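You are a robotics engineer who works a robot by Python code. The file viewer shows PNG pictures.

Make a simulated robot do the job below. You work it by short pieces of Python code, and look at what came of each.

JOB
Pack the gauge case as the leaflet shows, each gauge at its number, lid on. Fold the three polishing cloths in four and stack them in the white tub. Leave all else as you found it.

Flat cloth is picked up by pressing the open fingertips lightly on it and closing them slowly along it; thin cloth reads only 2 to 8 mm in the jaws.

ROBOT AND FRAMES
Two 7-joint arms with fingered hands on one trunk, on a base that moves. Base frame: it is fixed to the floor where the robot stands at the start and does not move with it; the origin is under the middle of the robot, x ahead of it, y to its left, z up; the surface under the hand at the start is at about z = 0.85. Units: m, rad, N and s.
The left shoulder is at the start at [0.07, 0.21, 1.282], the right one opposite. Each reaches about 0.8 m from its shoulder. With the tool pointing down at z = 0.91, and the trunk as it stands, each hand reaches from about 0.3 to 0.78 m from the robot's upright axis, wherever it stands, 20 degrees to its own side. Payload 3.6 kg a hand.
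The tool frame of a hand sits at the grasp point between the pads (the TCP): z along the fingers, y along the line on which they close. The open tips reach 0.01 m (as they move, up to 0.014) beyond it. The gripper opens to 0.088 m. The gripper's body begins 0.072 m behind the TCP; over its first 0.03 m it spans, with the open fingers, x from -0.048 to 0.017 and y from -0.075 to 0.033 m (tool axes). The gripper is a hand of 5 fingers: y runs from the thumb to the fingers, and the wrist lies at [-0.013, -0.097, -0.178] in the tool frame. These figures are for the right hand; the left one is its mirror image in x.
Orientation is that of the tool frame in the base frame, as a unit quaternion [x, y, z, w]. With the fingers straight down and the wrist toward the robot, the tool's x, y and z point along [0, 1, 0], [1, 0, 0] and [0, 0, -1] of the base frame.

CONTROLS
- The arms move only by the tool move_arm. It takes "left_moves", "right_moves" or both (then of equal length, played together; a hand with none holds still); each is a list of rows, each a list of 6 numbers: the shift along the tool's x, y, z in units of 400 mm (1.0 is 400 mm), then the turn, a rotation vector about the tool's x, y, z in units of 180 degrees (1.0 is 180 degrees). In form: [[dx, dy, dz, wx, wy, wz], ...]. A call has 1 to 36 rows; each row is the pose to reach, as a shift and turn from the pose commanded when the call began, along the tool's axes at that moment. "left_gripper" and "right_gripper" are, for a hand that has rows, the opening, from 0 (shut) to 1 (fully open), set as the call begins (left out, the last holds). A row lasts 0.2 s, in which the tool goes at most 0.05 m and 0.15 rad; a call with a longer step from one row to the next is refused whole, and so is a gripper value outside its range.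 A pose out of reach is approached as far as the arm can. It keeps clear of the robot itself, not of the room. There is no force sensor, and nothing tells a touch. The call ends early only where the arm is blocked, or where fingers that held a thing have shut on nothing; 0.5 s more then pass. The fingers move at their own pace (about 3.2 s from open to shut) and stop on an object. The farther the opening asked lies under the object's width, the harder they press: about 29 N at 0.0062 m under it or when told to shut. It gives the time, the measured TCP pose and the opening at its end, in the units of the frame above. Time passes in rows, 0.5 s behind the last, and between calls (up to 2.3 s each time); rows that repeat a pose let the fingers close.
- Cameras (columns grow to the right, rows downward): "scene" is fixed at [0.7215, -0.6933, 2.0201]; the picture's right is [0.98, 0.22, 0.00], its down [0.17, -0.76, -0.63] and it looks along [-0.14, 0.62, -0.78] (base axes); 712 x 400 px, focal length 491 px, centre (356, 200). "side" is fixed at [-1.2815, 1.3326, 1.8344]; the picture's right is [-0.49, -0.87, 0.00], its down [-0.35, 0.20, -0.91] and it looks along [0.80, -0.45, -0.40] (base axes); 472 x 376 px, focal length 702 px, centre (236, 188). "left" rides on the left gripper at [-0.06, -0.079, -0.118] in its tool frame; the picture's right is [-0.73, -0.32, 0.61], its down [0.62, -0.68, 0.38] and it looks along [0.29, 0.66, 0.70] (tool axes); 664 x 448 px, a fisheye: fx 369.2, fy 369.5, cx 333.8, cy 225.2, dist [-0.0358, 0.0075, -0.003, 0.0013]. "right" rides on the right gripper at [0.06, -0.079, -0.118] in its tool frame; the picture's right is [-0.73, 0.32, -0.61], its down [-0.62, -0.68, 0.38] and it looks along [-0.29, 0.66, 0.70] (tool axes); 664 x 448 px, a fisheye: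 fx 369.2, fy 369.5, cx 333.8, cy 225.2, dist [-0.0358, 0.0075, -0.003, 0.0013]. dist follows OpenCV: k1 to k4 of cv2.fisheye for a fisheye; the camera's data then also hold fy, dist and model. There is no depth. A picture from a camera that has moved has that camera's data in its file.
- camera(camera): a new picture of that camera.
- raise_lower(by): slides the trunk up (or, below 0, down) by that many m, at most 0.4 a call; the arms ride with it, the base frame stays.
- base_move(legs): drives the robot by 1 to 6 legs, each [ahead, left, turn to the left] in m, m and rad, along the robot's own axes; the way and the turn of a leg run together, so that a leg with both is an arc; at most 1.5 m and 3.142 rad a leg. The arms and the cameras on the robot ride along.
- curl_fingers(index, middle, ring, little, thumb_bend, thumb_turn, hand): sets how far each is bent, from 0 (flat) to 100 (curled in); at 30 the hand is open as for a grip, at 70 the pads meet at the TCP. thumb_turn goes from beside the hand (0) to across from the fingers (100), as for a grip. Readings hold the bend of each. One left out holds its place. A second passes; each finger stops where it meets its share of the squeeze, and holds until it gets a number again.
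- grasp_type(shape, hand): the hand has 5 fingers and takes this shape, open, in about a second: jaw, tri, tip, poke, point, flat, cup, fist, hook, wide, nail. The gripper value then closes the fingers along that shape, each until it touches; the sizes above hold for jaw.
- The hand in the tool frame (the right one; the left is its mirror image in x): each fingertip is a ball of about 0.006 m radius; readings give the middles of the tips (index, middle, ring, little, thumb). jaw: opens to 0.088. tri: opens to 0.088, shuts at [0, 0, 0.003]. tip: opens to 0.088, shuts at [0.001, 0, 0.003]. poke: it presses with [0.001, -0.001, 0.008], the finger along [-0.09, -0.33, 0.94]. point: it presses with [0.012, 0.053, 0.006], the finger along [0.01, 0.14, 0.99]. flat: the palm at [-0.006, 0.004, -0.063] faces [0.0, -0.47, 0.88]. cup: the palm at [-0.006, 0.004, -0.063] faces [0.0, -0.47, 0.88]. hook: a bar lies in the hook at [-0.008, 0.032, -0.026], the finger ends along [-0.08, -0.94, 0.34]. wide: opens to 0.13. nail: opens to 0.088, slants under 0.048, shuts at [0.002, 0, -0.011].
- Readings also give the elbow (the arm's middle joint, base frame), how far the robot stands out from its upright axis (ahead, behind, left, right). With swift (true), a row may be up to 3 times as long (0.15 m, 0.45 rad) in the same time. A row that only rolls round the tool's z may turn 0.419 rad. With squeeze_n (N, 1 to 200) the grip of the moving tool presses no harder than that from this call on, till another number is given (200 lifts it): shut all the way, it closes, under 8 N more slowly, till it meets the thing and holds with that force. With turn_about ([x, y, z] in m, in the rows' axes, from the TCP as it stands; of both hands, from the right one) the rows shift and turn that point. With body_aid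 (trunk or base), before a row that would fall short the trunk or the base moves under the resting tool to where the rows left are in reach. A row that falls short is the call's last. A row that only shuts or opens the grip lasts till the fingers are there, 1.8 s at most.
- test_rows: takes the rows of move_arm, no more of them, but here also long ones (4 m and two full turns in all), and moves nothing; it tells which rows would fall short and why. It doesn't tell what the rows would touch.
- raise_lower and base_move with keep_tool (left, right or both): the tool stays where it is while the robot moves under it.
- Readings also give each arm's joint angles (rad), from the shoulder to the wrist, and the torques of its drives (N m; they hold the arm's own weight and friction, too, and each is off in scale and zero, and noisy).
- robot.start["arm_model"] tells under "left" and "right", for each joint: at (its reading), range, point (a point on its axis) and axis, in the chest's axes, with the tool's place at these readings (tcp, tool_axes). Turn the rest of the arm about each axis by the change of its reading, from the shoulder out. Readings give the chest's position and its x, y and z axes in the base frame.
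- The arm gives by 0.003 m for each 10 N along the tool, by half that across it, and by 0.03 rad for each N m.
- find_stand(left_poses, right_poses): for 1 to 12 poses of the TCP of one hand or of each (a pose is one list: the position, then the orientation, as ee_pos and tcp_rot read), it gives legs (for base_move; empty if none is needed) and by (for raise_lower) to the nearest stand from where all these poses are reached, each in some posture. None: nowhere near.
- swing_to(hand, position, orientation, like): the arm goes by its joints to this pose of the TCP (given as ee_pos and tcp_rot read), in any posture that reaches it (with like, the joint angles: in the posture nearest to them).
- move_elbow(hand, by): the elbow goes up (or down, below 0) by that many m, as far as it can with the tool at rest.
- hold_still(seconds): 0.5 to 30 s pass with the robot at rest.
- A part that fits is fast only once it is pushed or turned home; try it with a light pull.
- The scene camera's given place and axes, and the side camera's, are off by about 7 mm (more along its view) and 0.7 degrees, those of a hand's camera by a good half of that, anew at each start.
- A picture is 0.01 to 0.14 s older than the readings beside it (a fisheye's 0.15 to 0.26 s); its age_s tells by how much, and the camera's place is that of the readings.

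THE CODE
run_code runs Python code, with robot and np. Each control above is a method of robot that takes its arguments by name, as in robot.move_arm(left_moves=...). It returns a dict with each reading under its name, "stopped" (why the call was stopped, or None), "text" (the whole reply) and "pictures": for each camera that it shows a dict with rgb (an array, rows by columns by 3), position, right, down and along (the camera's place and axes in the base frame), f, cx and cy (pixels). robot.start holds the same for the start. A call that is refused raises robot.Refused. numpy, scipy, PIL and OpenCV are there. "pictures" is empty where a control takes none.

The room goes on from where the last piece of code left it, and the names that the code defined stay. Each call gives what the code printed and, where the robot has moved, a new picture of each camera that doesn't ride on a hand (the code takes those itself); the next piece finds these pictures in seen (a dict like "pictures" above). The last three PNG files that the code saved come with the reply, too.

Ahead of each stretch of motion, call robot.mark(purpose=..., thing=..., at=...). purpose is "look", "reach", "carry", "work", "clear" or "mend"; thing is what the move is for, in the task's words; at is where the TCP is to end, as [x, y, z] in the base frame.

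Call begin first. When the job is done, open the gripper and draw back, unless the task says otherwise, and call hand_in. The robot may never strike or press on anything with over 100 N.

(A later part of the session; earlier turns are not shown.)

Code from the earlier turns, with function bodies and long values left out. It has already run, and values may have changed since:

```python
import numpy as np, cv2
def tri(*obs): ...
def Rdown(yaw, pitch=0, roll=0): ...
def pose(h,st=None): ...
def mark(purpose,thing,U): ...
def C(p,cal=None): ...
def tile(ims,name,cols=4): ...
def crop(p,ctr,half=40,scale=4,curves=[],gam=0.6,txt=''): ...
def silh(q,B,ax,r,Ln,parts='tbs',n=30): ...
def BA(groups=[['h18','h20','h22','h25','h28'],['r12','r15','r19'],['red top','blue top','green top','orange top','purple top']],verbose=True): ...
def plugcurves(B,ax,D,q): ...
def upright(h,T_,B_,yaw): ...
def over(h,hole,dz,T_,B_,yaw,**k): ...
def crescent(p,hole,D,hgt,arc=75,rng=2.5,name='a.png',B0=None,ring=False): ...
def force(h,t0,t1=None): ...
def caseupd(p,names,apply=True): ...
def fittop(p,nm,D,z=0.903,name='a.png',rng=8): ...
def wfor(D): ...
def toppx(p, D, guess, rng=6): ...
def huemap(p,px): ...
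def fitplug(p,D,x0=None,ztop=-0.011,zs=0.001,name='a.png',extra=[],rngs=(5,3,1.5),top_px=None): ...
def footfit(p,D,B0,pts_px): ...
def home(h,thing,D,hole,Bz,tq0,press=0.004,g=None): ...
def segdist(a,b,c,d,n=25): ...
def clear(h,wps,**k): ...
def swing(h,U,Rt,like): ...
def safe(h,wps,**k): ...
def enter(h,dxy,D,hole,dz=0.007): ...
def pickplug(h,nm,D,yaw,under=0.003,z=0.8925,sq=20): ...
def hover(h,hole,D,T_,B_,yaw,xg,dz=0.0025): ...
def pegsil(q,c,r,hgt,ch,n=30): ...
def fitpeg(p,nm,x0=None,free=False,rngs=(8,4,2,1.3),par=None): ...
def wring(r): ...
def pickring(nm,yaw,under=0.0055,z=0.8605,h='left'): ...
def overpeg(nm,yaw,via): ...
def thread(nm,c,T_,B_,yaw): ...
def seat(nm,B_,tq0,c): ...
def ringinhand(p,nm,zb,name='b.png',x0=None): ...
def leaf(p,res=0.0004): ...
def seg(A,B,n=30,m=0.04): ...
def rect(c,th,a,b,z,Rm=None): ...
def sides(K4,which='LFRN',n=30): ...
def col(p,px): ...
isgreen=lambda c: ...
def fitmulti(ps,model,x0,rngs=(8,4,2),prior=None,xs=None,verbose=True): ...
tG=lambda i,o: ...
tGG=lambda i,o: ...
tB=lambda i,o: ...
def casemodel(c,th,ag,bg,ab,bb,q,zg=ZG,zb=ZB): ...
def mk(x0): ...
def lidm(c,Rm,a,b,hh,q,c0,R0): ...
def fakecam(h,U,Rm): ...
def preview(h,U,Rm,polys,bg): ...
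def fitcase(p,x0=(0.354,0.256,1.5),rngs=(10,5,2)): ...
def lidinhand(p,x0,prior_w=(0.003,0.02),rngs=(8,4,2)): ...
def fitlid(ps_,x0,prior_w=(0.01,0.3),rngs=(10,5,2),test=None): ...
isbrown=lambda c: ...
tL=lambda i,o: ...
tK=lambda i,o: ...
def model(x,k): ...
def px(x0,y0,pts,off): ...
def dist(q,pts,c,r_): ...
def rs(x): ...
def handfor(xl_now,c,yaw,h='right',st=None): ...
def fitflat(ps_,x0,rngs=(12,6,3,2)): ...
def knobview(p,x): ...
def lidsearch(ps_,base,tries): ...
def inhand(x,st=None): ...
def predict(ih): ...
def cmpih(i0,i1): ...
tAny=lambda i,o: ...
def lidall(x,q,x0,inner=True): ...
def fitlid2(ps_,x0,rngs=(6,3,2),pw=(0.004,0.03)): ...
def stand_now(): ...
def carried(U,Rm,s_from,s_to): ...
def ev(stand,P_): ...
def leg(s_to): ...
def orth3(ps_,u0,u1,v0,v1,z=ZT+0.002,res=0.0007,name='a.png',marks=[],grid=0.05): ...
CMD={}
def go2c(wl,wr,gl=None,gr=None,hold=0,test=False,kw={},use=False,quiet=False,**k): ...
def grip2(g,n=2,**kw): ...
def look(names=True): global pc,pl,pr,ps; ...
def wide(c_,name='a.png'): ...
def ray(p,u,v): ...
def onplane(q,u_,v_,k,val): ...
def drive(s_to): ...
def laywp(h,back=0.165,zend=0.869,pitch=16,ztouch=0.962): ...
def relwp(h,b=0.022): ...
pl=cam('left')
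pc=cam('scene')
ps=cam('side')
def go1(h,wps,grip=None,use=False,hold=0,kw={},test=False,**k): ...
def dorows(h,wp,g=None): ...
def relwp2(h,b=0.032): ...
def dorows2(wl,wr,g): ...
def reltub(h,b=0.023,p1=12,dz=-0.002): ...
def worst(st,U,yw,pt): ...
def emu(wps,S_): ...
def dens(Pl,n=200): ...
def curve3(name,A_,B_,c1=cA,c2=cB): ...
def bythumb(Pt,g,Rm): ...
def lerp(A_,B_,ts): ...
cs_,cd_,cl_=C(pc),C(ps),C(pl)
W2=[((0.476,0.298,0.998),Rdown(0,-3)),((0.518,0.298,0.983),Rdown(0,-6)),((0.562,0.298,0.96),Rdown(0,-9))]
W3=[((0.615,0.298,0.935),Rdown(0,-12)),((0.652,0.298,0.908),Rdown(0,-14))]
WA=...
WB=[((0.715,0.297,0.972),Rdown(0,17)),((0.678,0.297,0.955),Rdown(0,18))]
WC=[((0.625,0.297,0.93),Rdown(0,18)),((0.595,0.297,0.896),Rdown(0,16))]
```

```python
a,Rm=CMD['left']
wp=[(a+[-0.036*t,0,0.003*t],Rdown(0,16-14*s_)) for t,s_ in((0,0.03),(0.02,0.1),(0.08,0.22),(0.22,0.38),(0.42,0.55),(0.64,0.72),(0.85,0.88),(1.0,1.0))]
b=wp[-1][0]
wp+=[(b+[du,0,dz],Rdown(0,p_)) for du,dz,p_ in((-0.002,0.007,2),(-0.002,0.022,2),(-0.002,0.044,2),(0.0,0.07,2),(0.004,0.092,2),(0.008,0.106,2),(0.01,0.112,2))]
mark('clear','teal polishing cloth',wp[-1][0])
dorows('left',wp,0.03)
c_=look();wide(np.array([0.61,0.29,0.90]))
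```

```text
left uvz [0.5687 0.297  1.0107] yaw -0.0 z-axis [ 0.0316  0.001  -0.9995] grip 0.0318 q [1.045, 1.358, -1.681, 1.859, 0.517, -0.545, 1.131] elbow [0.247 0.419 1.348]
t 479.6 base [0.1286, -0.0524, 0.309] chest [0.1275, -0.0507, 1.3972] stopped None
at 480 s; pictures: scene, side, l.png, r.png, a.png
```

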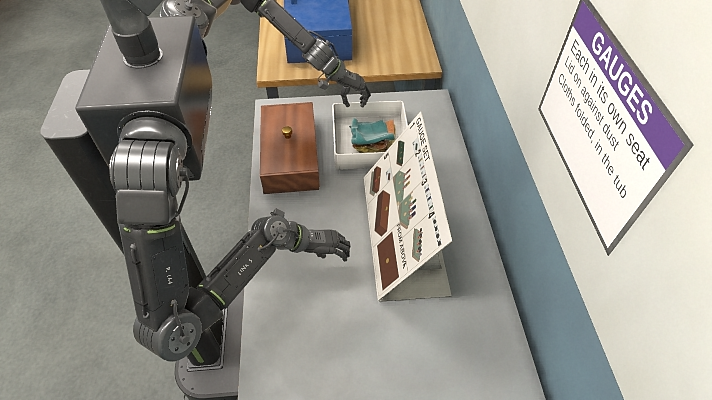

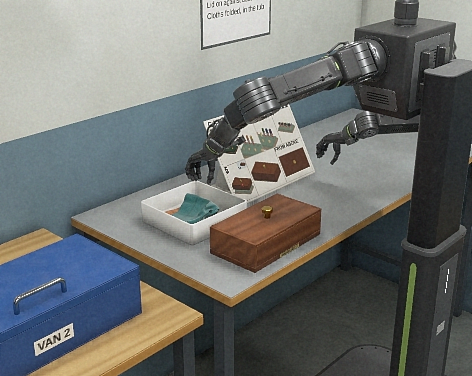

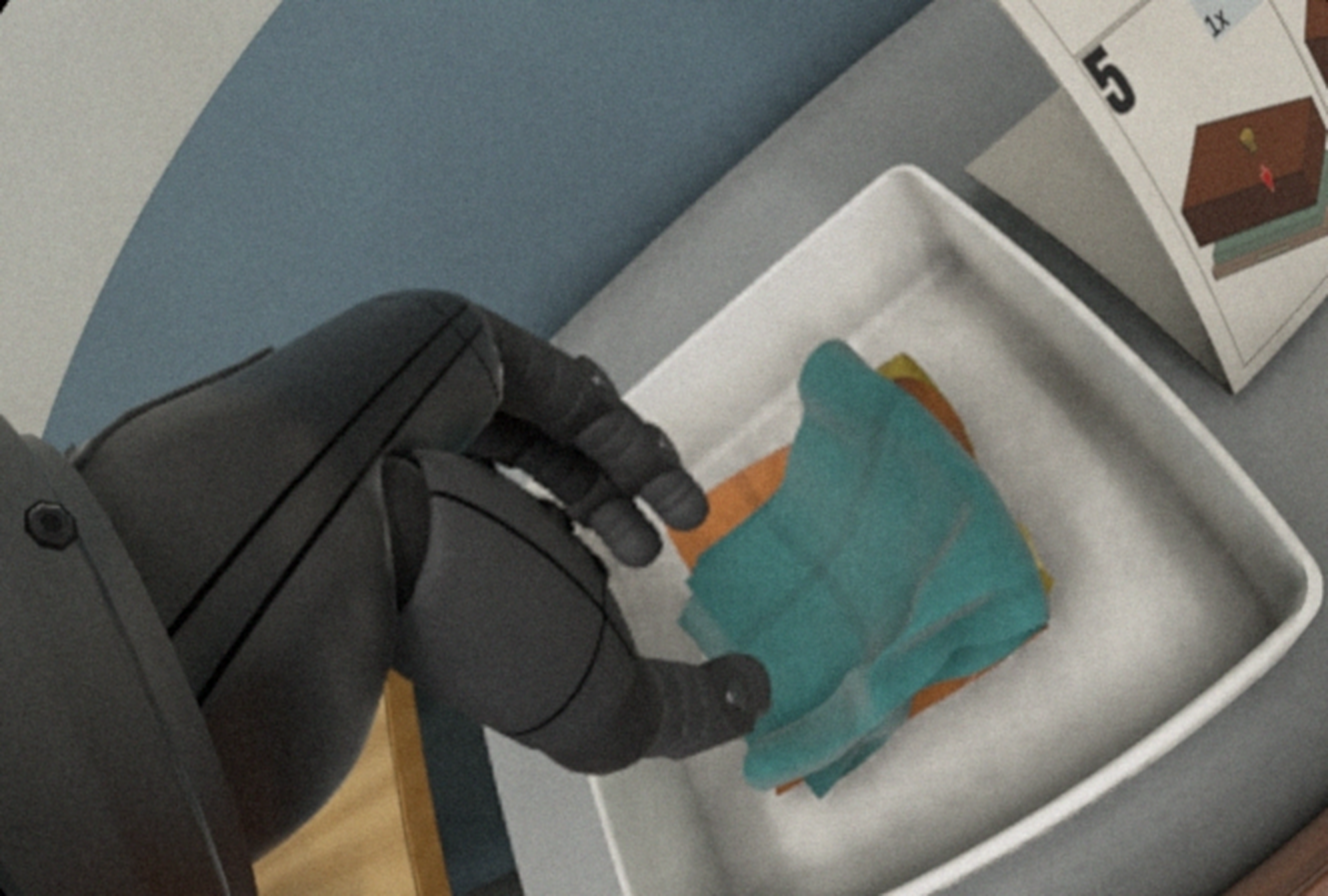

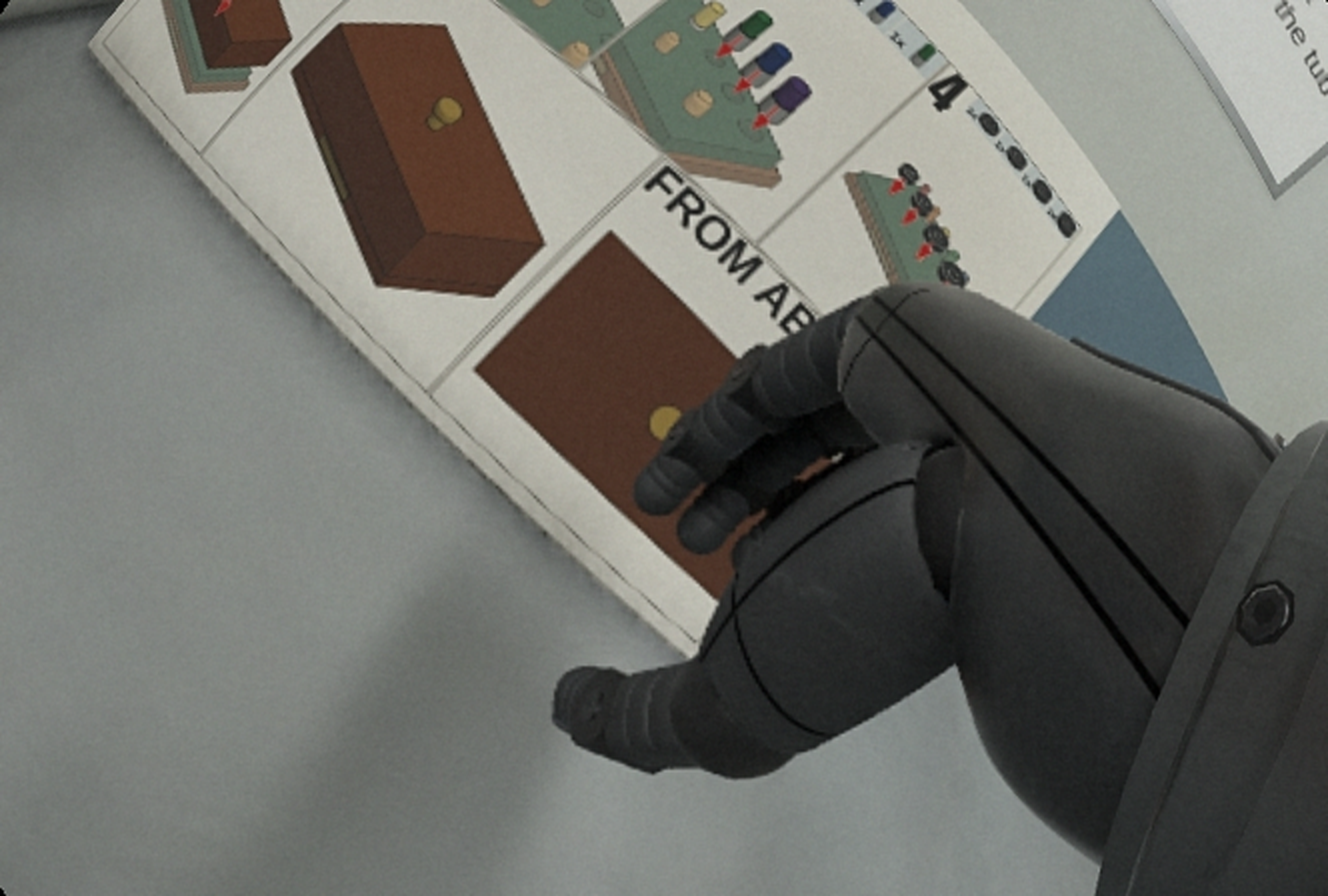

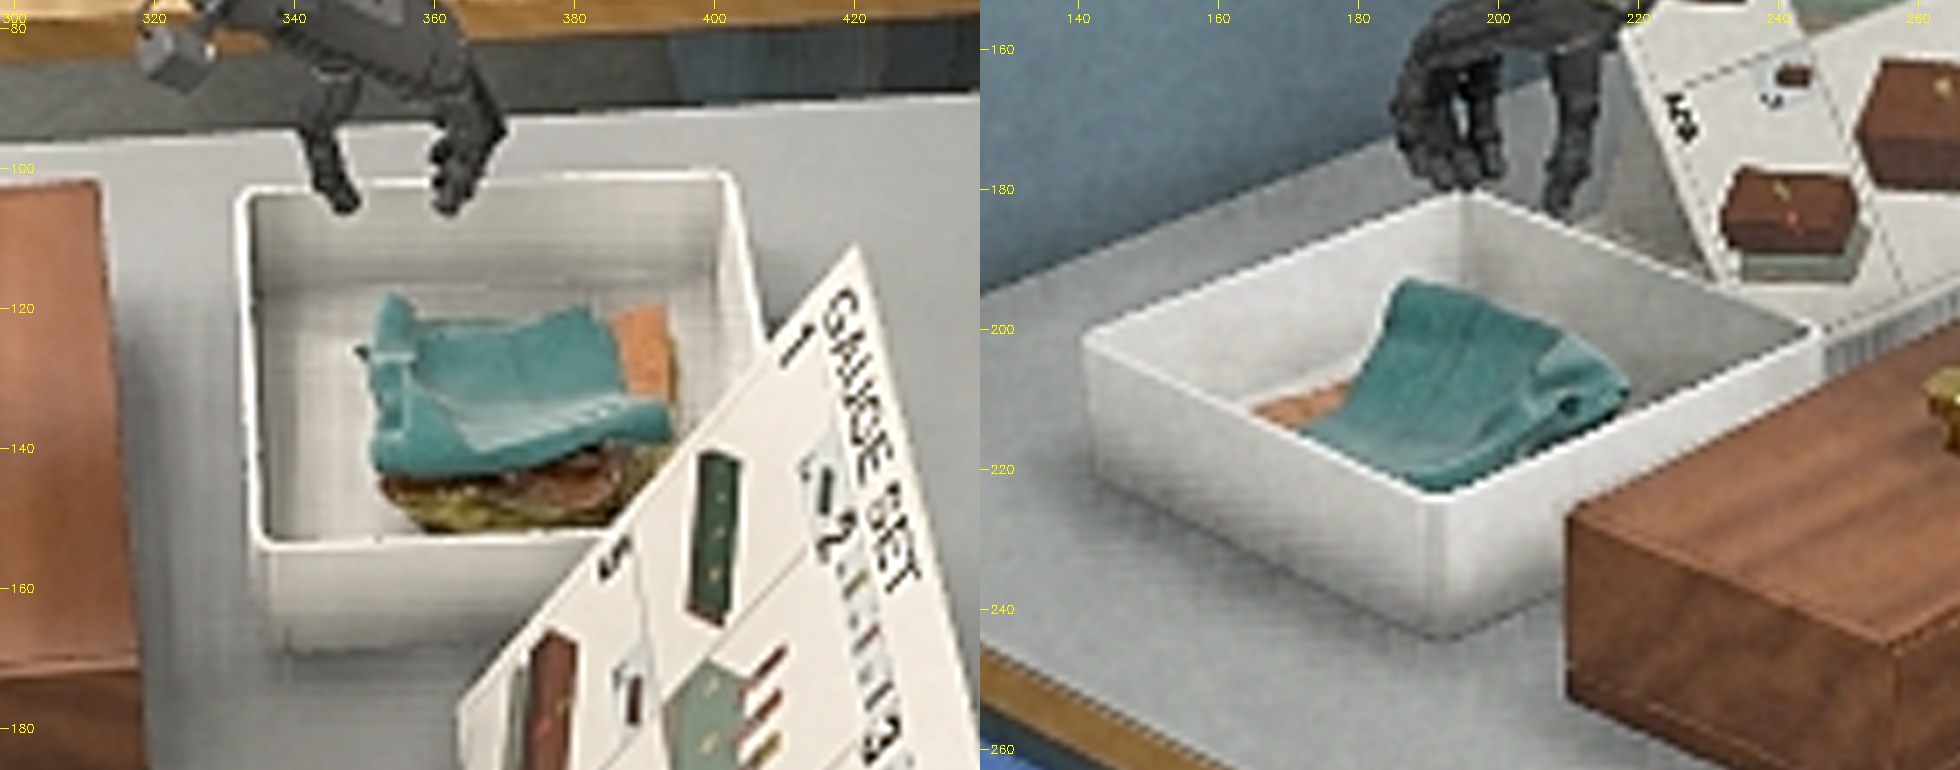

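```python
cs_,cd_,cl_=C(pc),C(ps),C(pl);plC=pl
print('far right',tri((cl_,415,171),(cd_,186.5,193.3),(cs_,392,134)))
print('near right',tri((cl_,523,308),(cd_,218.5,208.5),(cs_,351.5,141.5)))
print('far left top',tri((cl_,344,291),(cs_,382,120)),'far left low',tri((cl_,340,311),(cs_,376,121.5)))
print('near left',tri((cl_,375,390),(cs_,354,118)),tri((cl_,411,398),(cs_,349,126)))
tile([crop(pl,(430,285),(115,125),6,[],0.7)],'a.png',1)
orth3([pl,pc,ps],0.50,0.73,0.19,0.41,z=0.89,res=0.00036,name='b.png',grid=0.02)
tile([crop(pc,(372,134),(32,24),15,[],0.7),crop(ps,(190,208),(32,24),15,[],0.8)],'c.png',2)
```

```text
far right (array([0.6866, 0.2536, 0.9145]), [0.0051, 0.0045, 0.0032])
near right (array([0.5542, 0.2461, 0.8999]), [0.0018, 0.0015, 0.001])
far left top (array([0.6649, 0.3627, 0.8781]), [0.0005, 0.0005]) far left low (array([0.6489, 0.3721, 0.871 ]), [0.0057, 0.0057])
near left (array([0.5686, 0.3653, 0.8901]), [0.0022, 0.0022]) (array([0.5519, 0.3481, 0.8728]), [0.0003, 0.0003])
at 480 s; pictures: a.png, b.png, c.png
```

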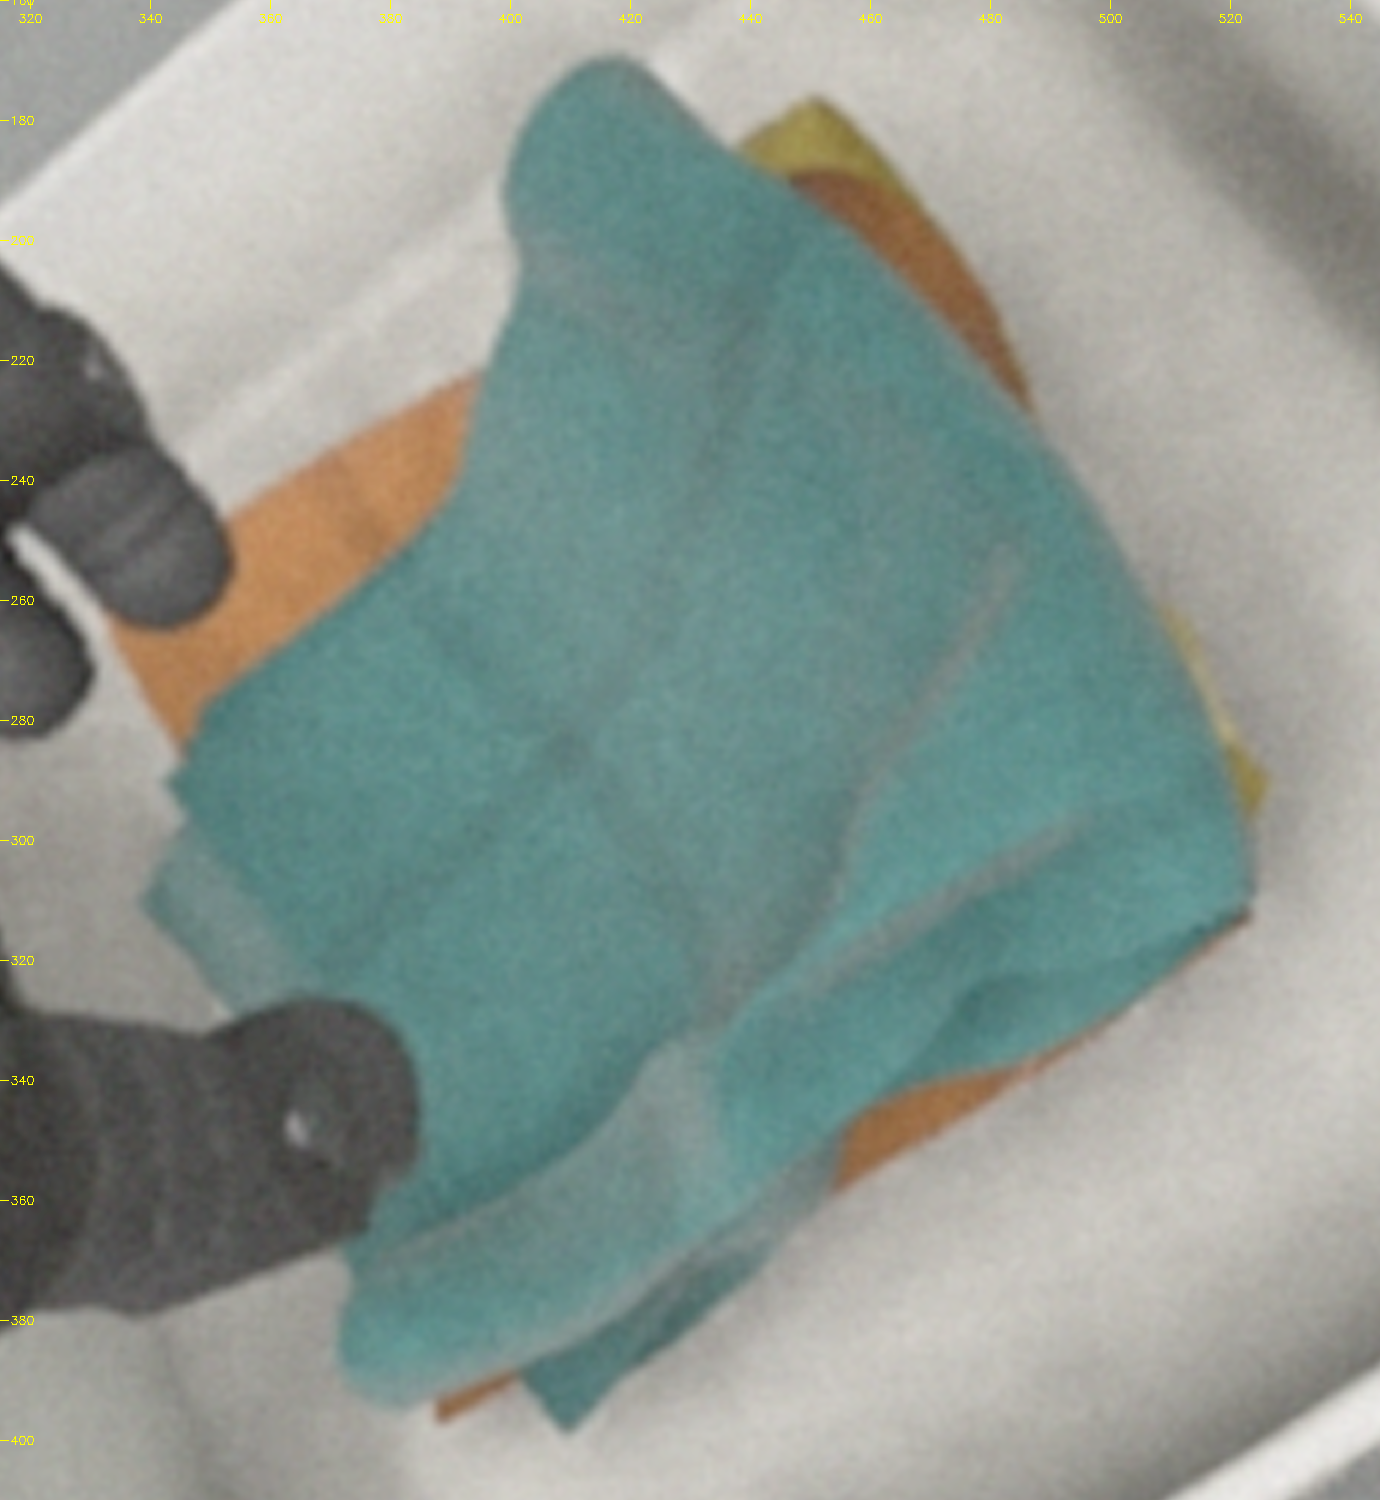

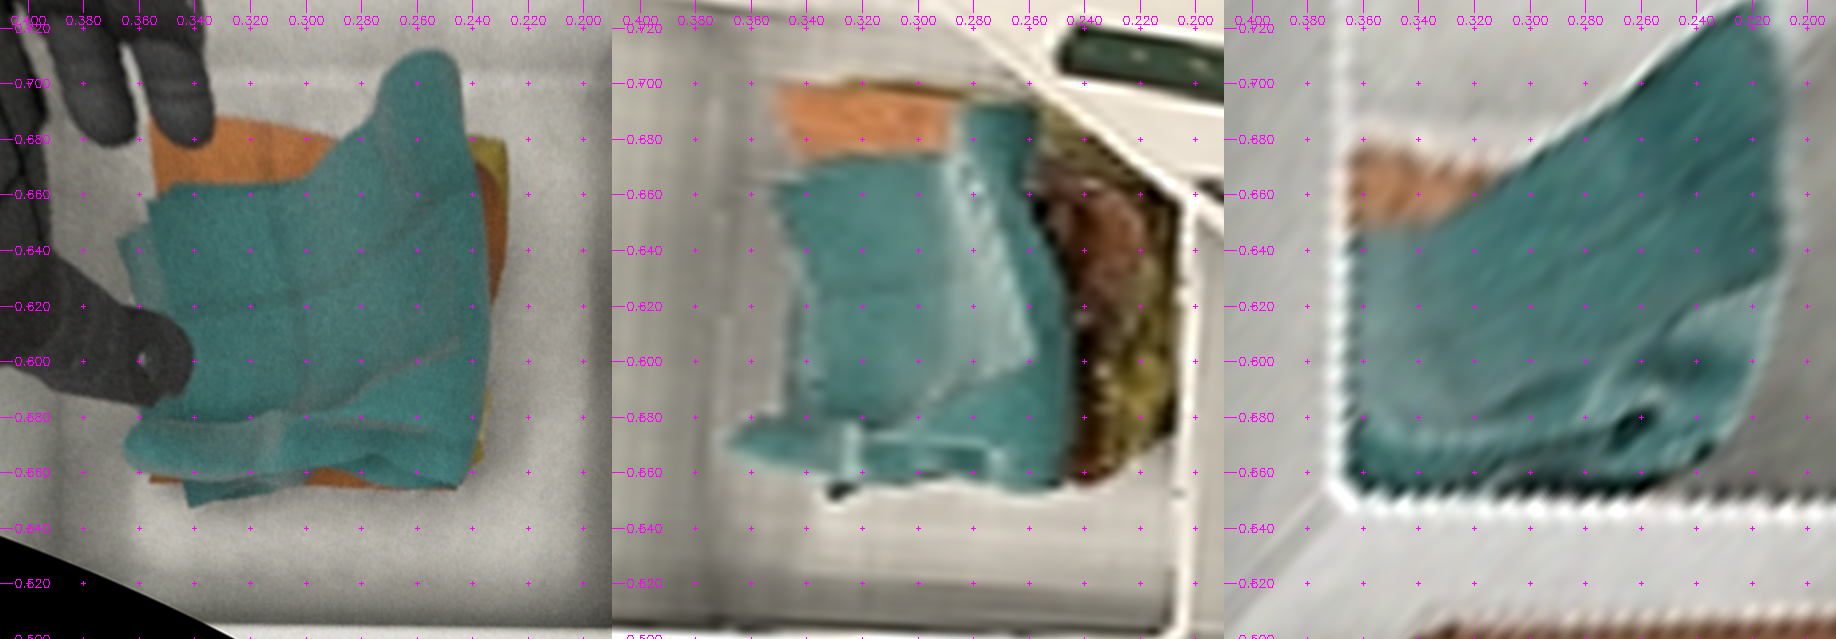

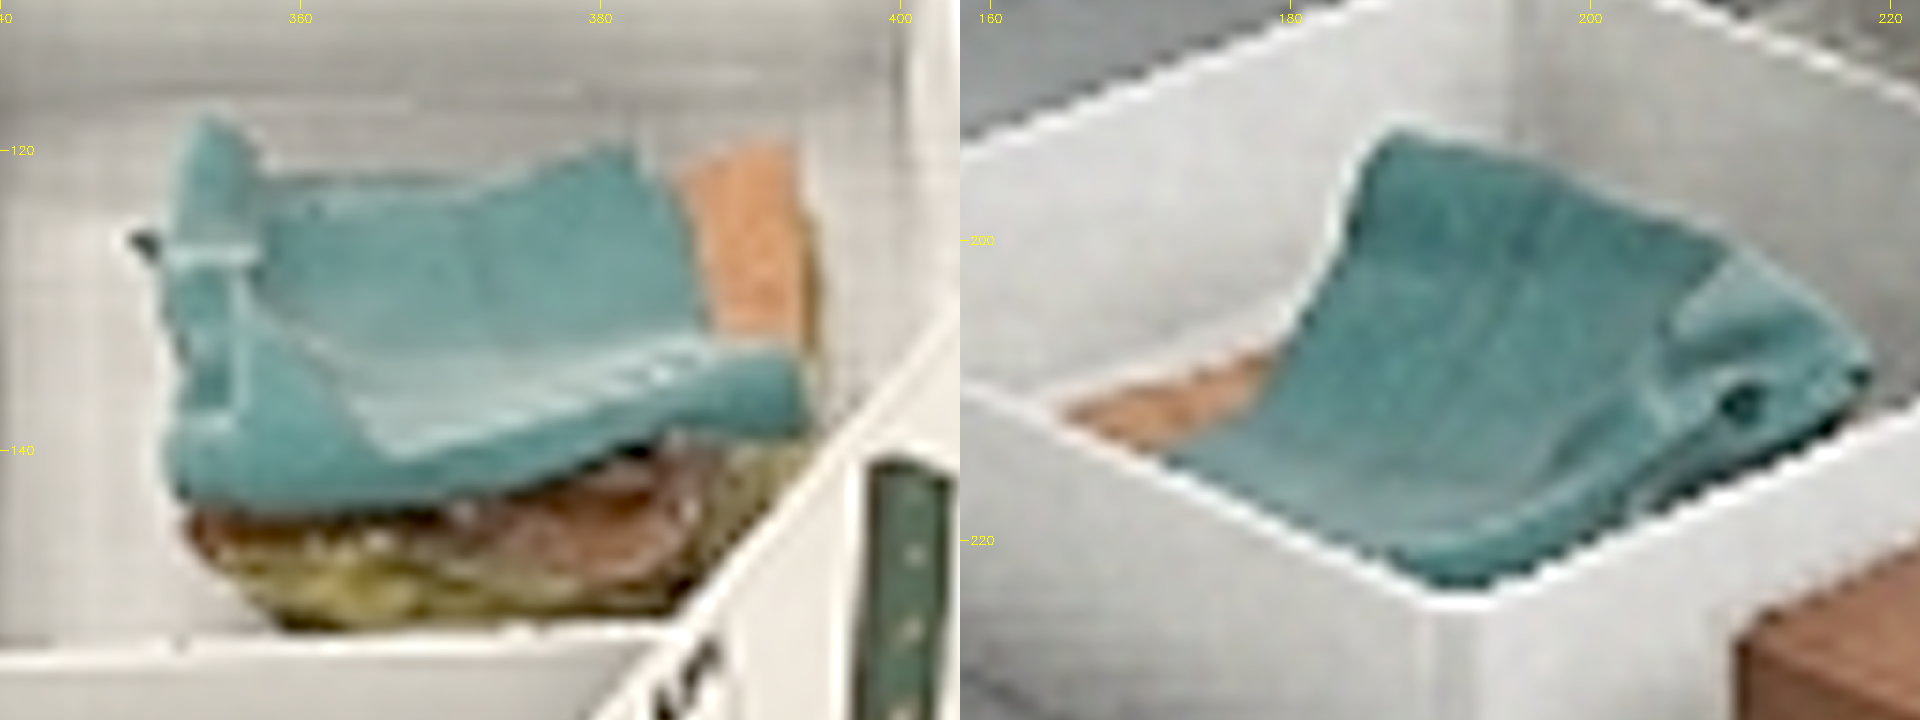

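```python
CMD['left']=pose('left');CMD['right']=pose('right')
wl=[((0.53,0.32,1.06),Rdown(3,10)),((0.44,0.37,1.11),Rdown(8,18))]
wr=[((0.45,-0.225,1.0),Rdown(3,18)),((0.41,-0.27,1.04),Rdown(0,24))]
go2c(wl,wr,use=True,test=True,v=0.02)
mark('clear','polishing cloths and gauge case',wl[-1][0])
go2c(wl,wr,use=True,v=0.02,gl=1.0,gr=1.0)
c_=look()
p0=robot.start['pictures']
def two(a,b,box,k): return [cv2.resize(x[box[1]:box[3],box[0]:box[2]],None,fx=k,fy=k,interpolation=cv2.INTER_CUBIC) for x in(a,b)]
tile(two(p0['scene']['rgb'],pc['rgb'],(230,0,540,400),3),'a.png',2)
tile(two(p0['side']['rgb'],ps['rgb'],(0,80,472,376),2),'b.png',2)
wide(np.array([0.50,0.27,0.90]),'c.png')
```

```text
11 every row is in reach
left uvz [0.4403 0.3704 1.1105] yaw 7.8 z-axis [ 0.3072  0.0384 -0.9509] grip 0.0876 q [1.152, 2.009, -1.888, 2.272, -0.286, -0.38, 1.785] elbow [0.068 0.412 1.432]
right uvz [ 0.4094 -0.2711  1.0403] yaw 0.1 z-axis [ 0.4038 -0.0029 -0.9149] grip 0.0828 q [-0.574, 0.887, -0.606, 2.501, -0.789, -1.052, 1.33] elbow [ 0.089 -0.525  1.211]
t 483.2 base [0.1286, -0.0524, 0.309] chest [0.1261, -0.0514, 1.3973] stopped None
lag mm {'left': array([0.3, 0.4, 0.5]), 'right': array([-0.6, -1.1,  0.3])}
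at 483 s; pictures: scene, side, a.png, b.png, c.png
```

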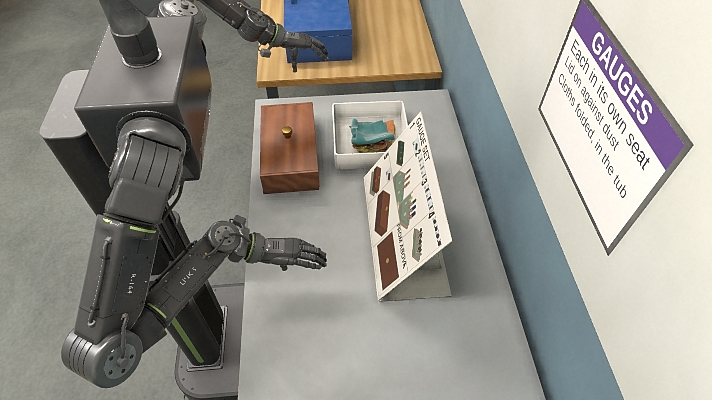

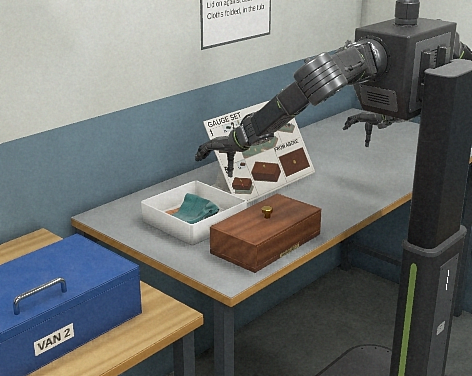

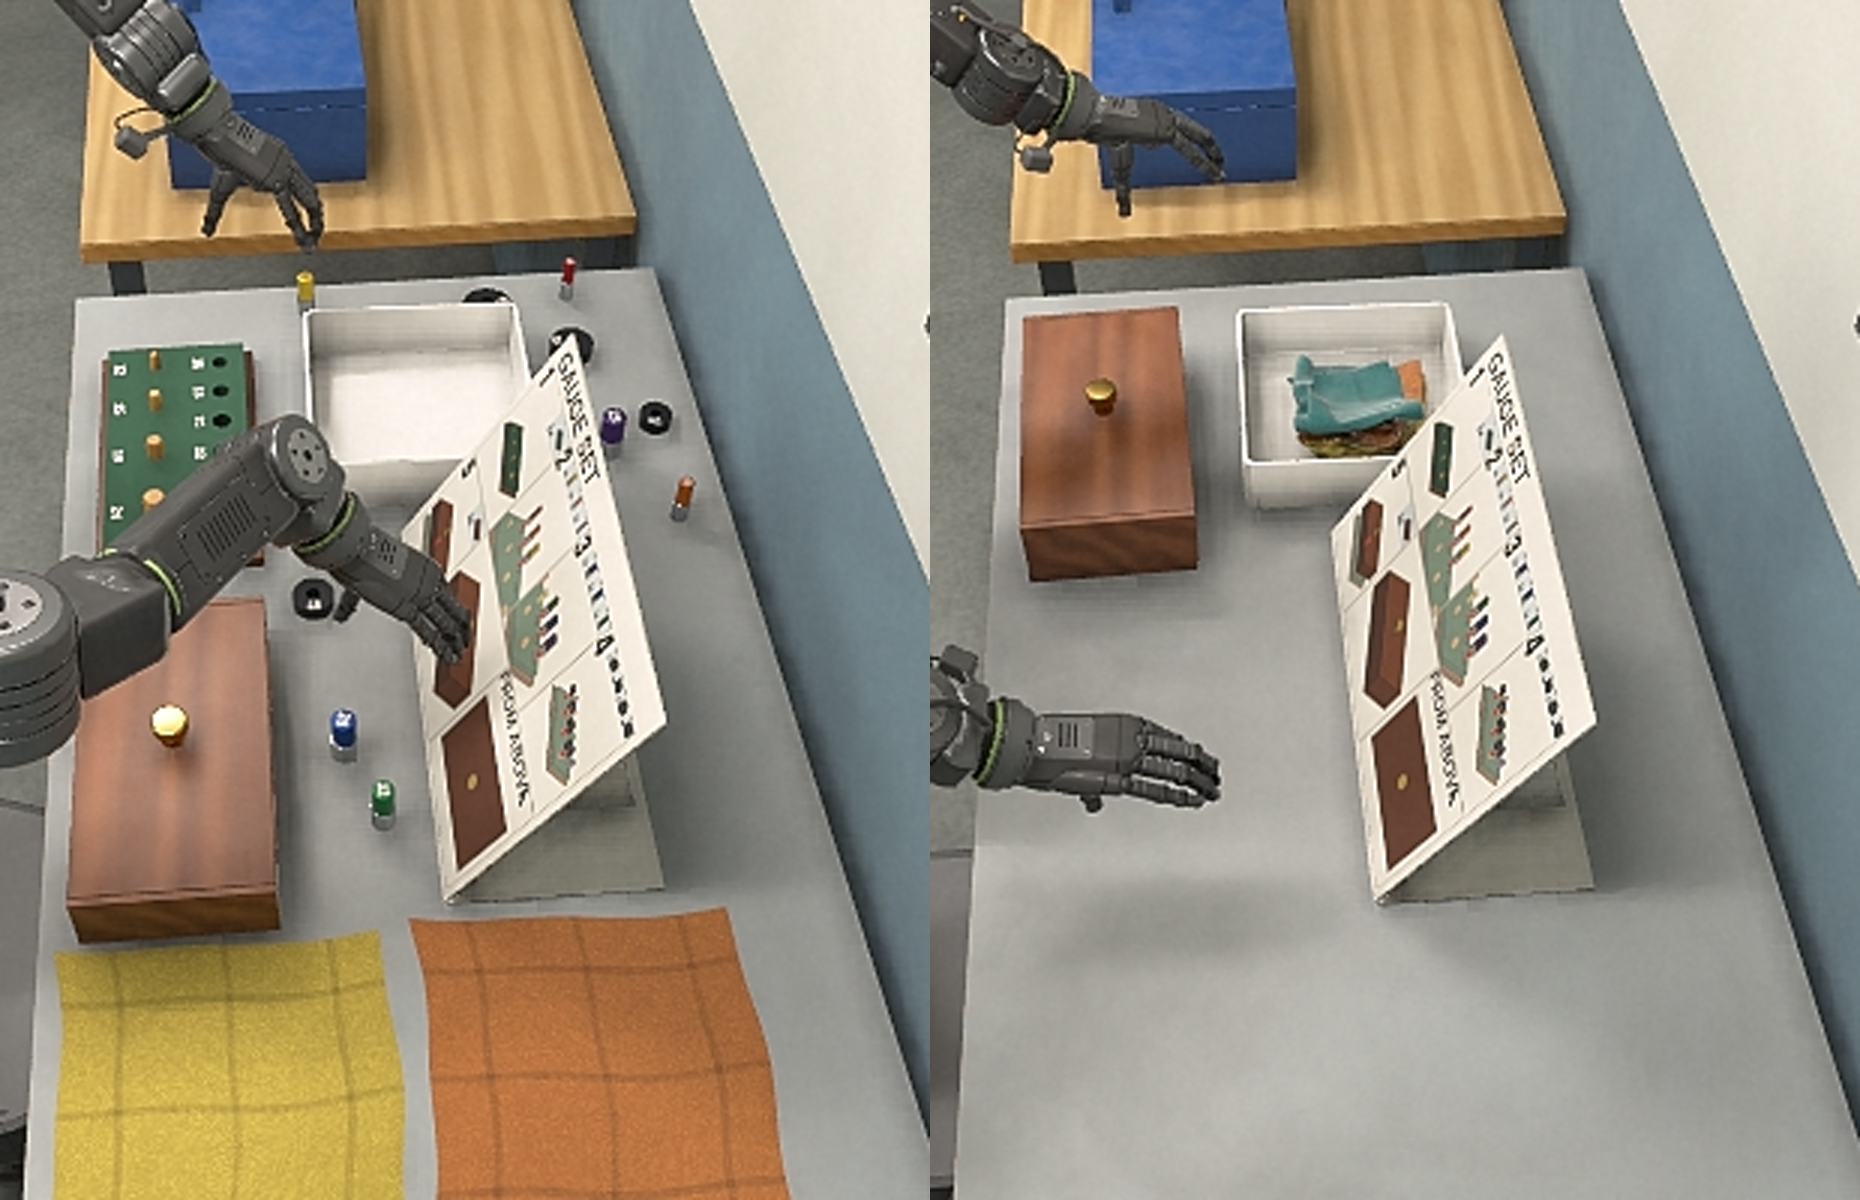

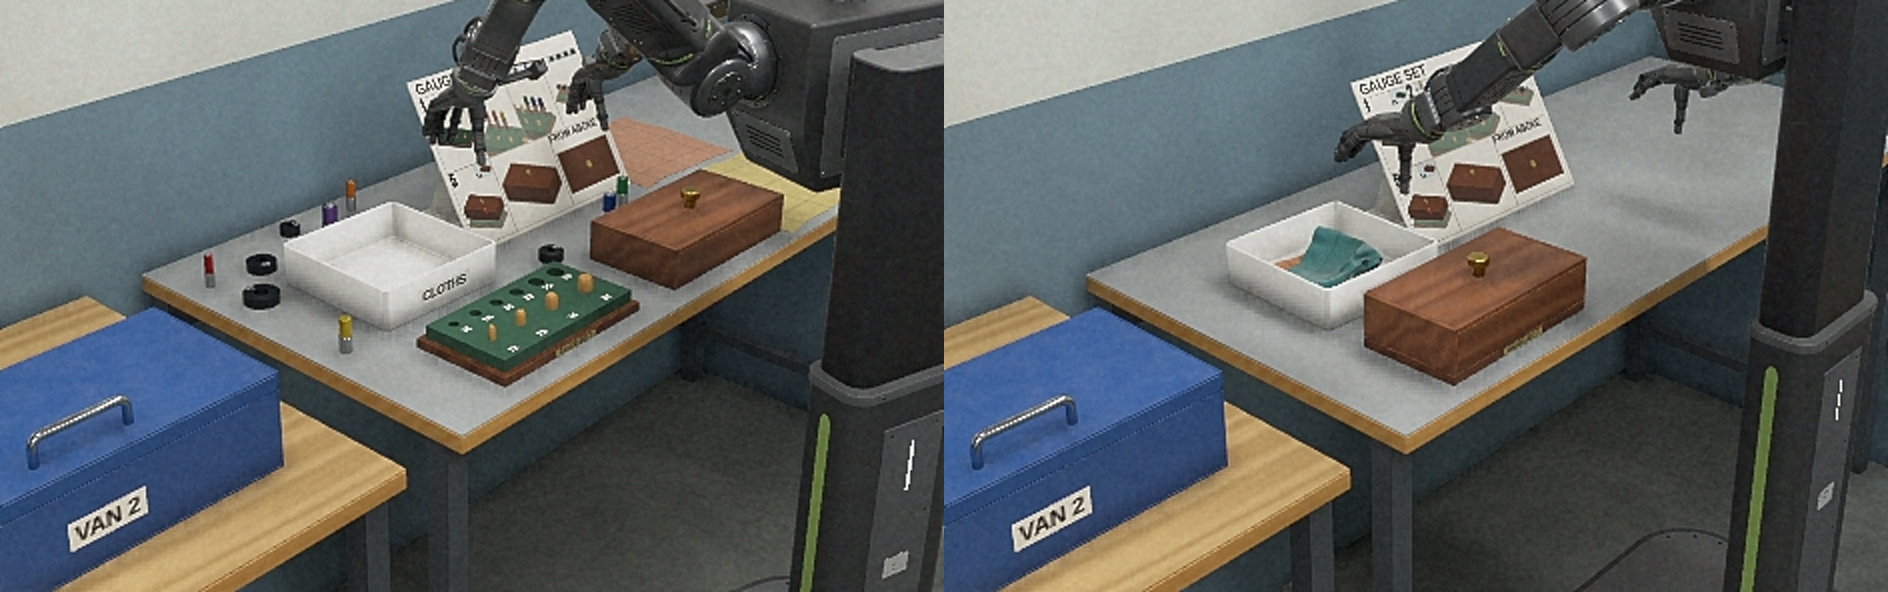

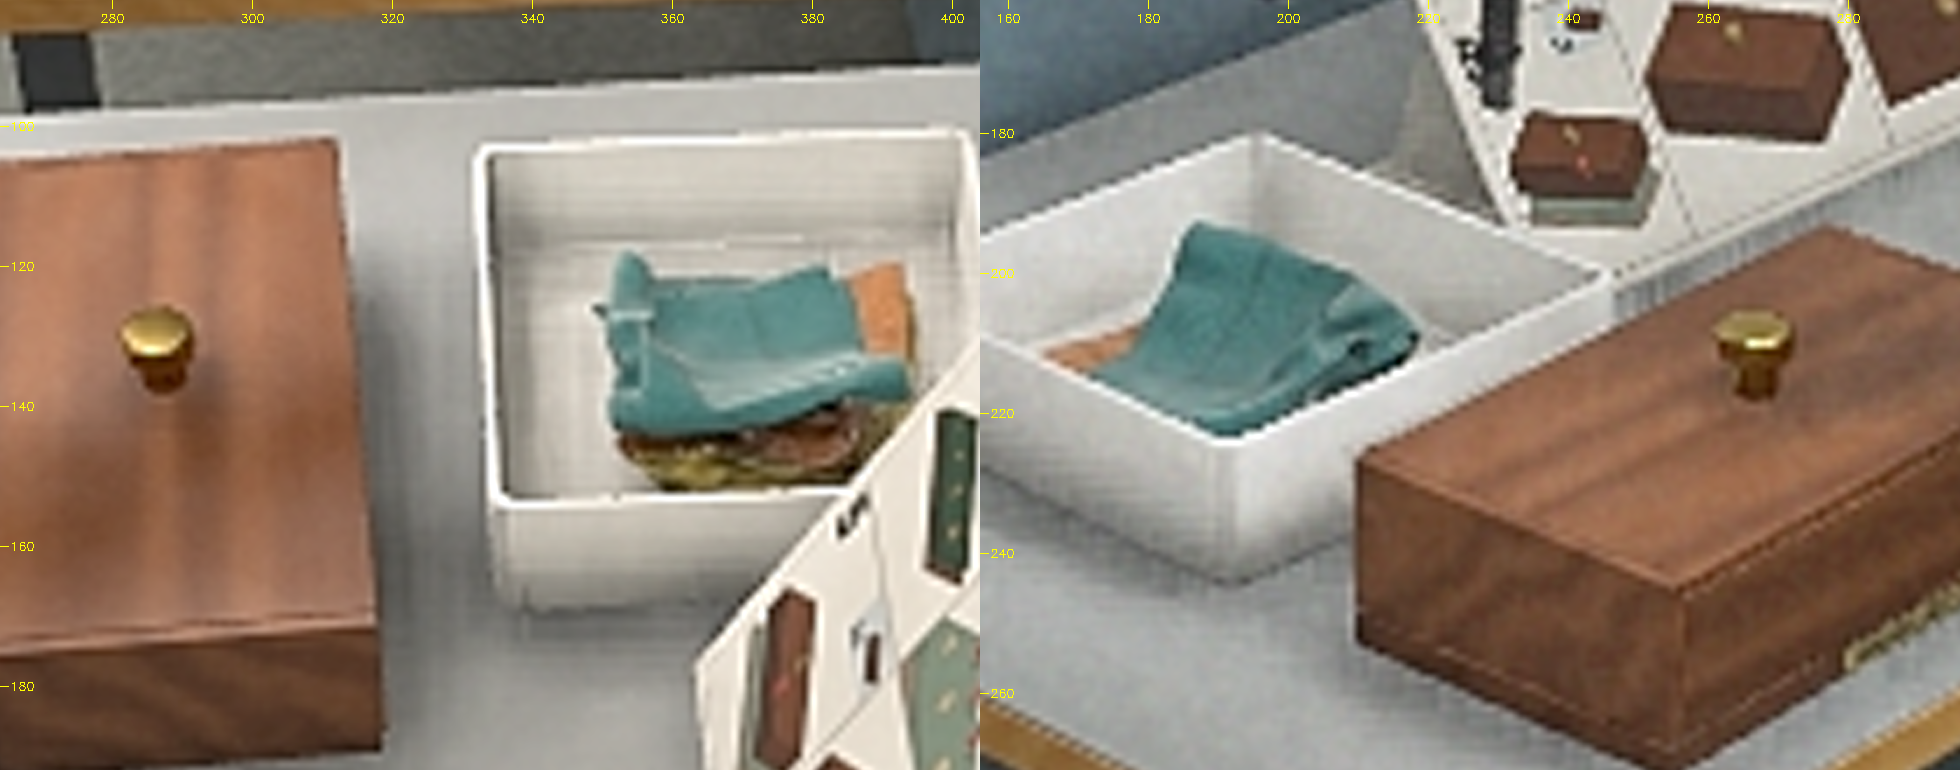

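```python
from PIL import Image
r = robot.camera(camera="scene")
im = Image.fromarray(r["pictures"]["scene"]["rgb"]).resize((1424,800), Image.LANCZOS)
im.save("/tmp/final_scene.png")
r2 = robot.camera(camera="side")
Image.fromarray(r2["pictures"]["side"]["rgb"]).resize((944,752), Image.LANCZOS).save("/tmp/final_side.png")
print(r2["text"][:1500])
```

```text
taken
at 483 s; pictures: final_scene.png, final_side.png
```

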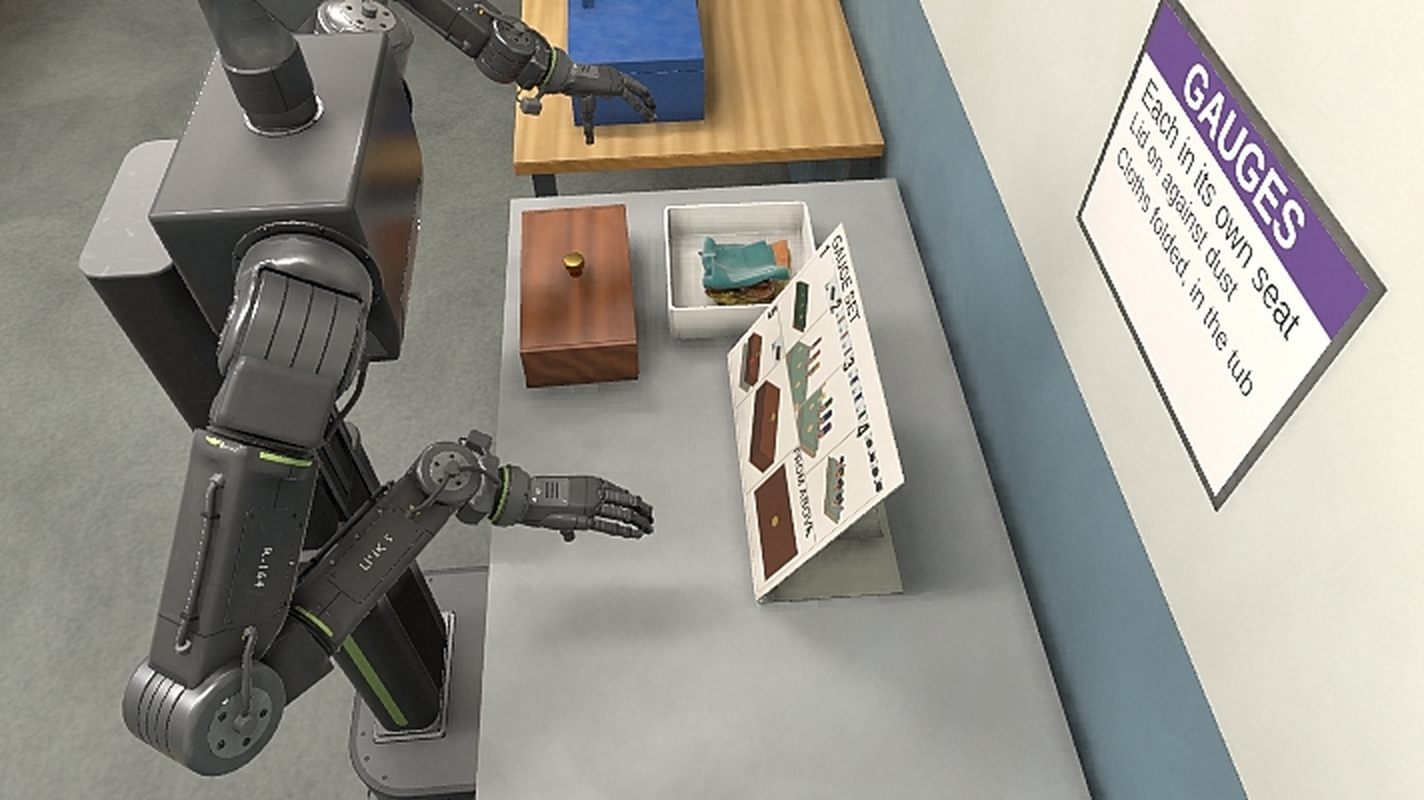

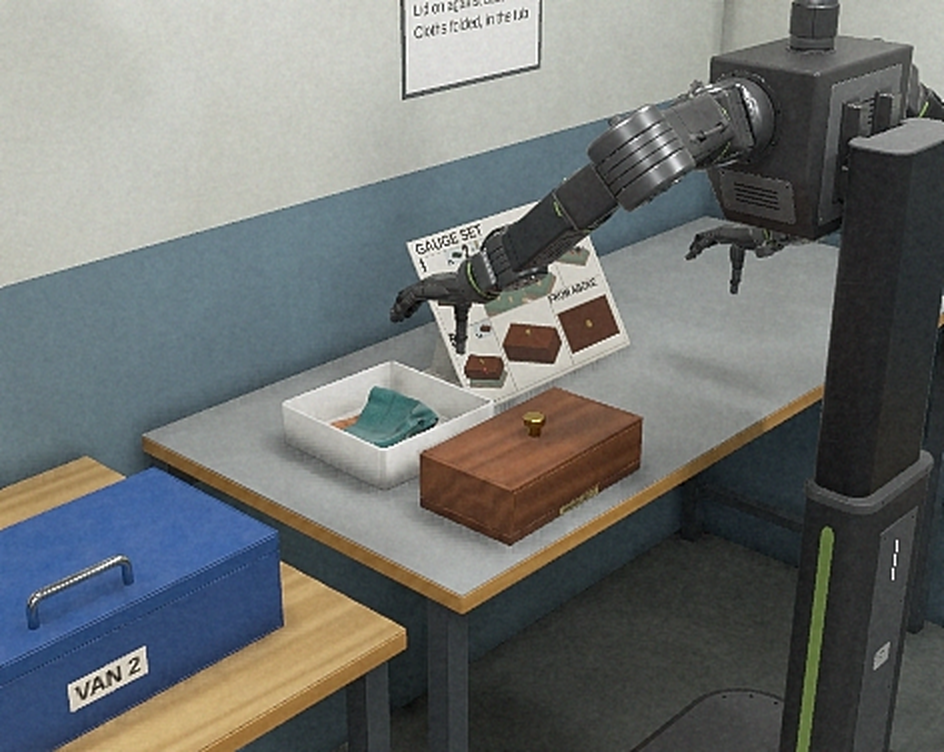

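Request:
hand_in()

```text
Handed in.
```

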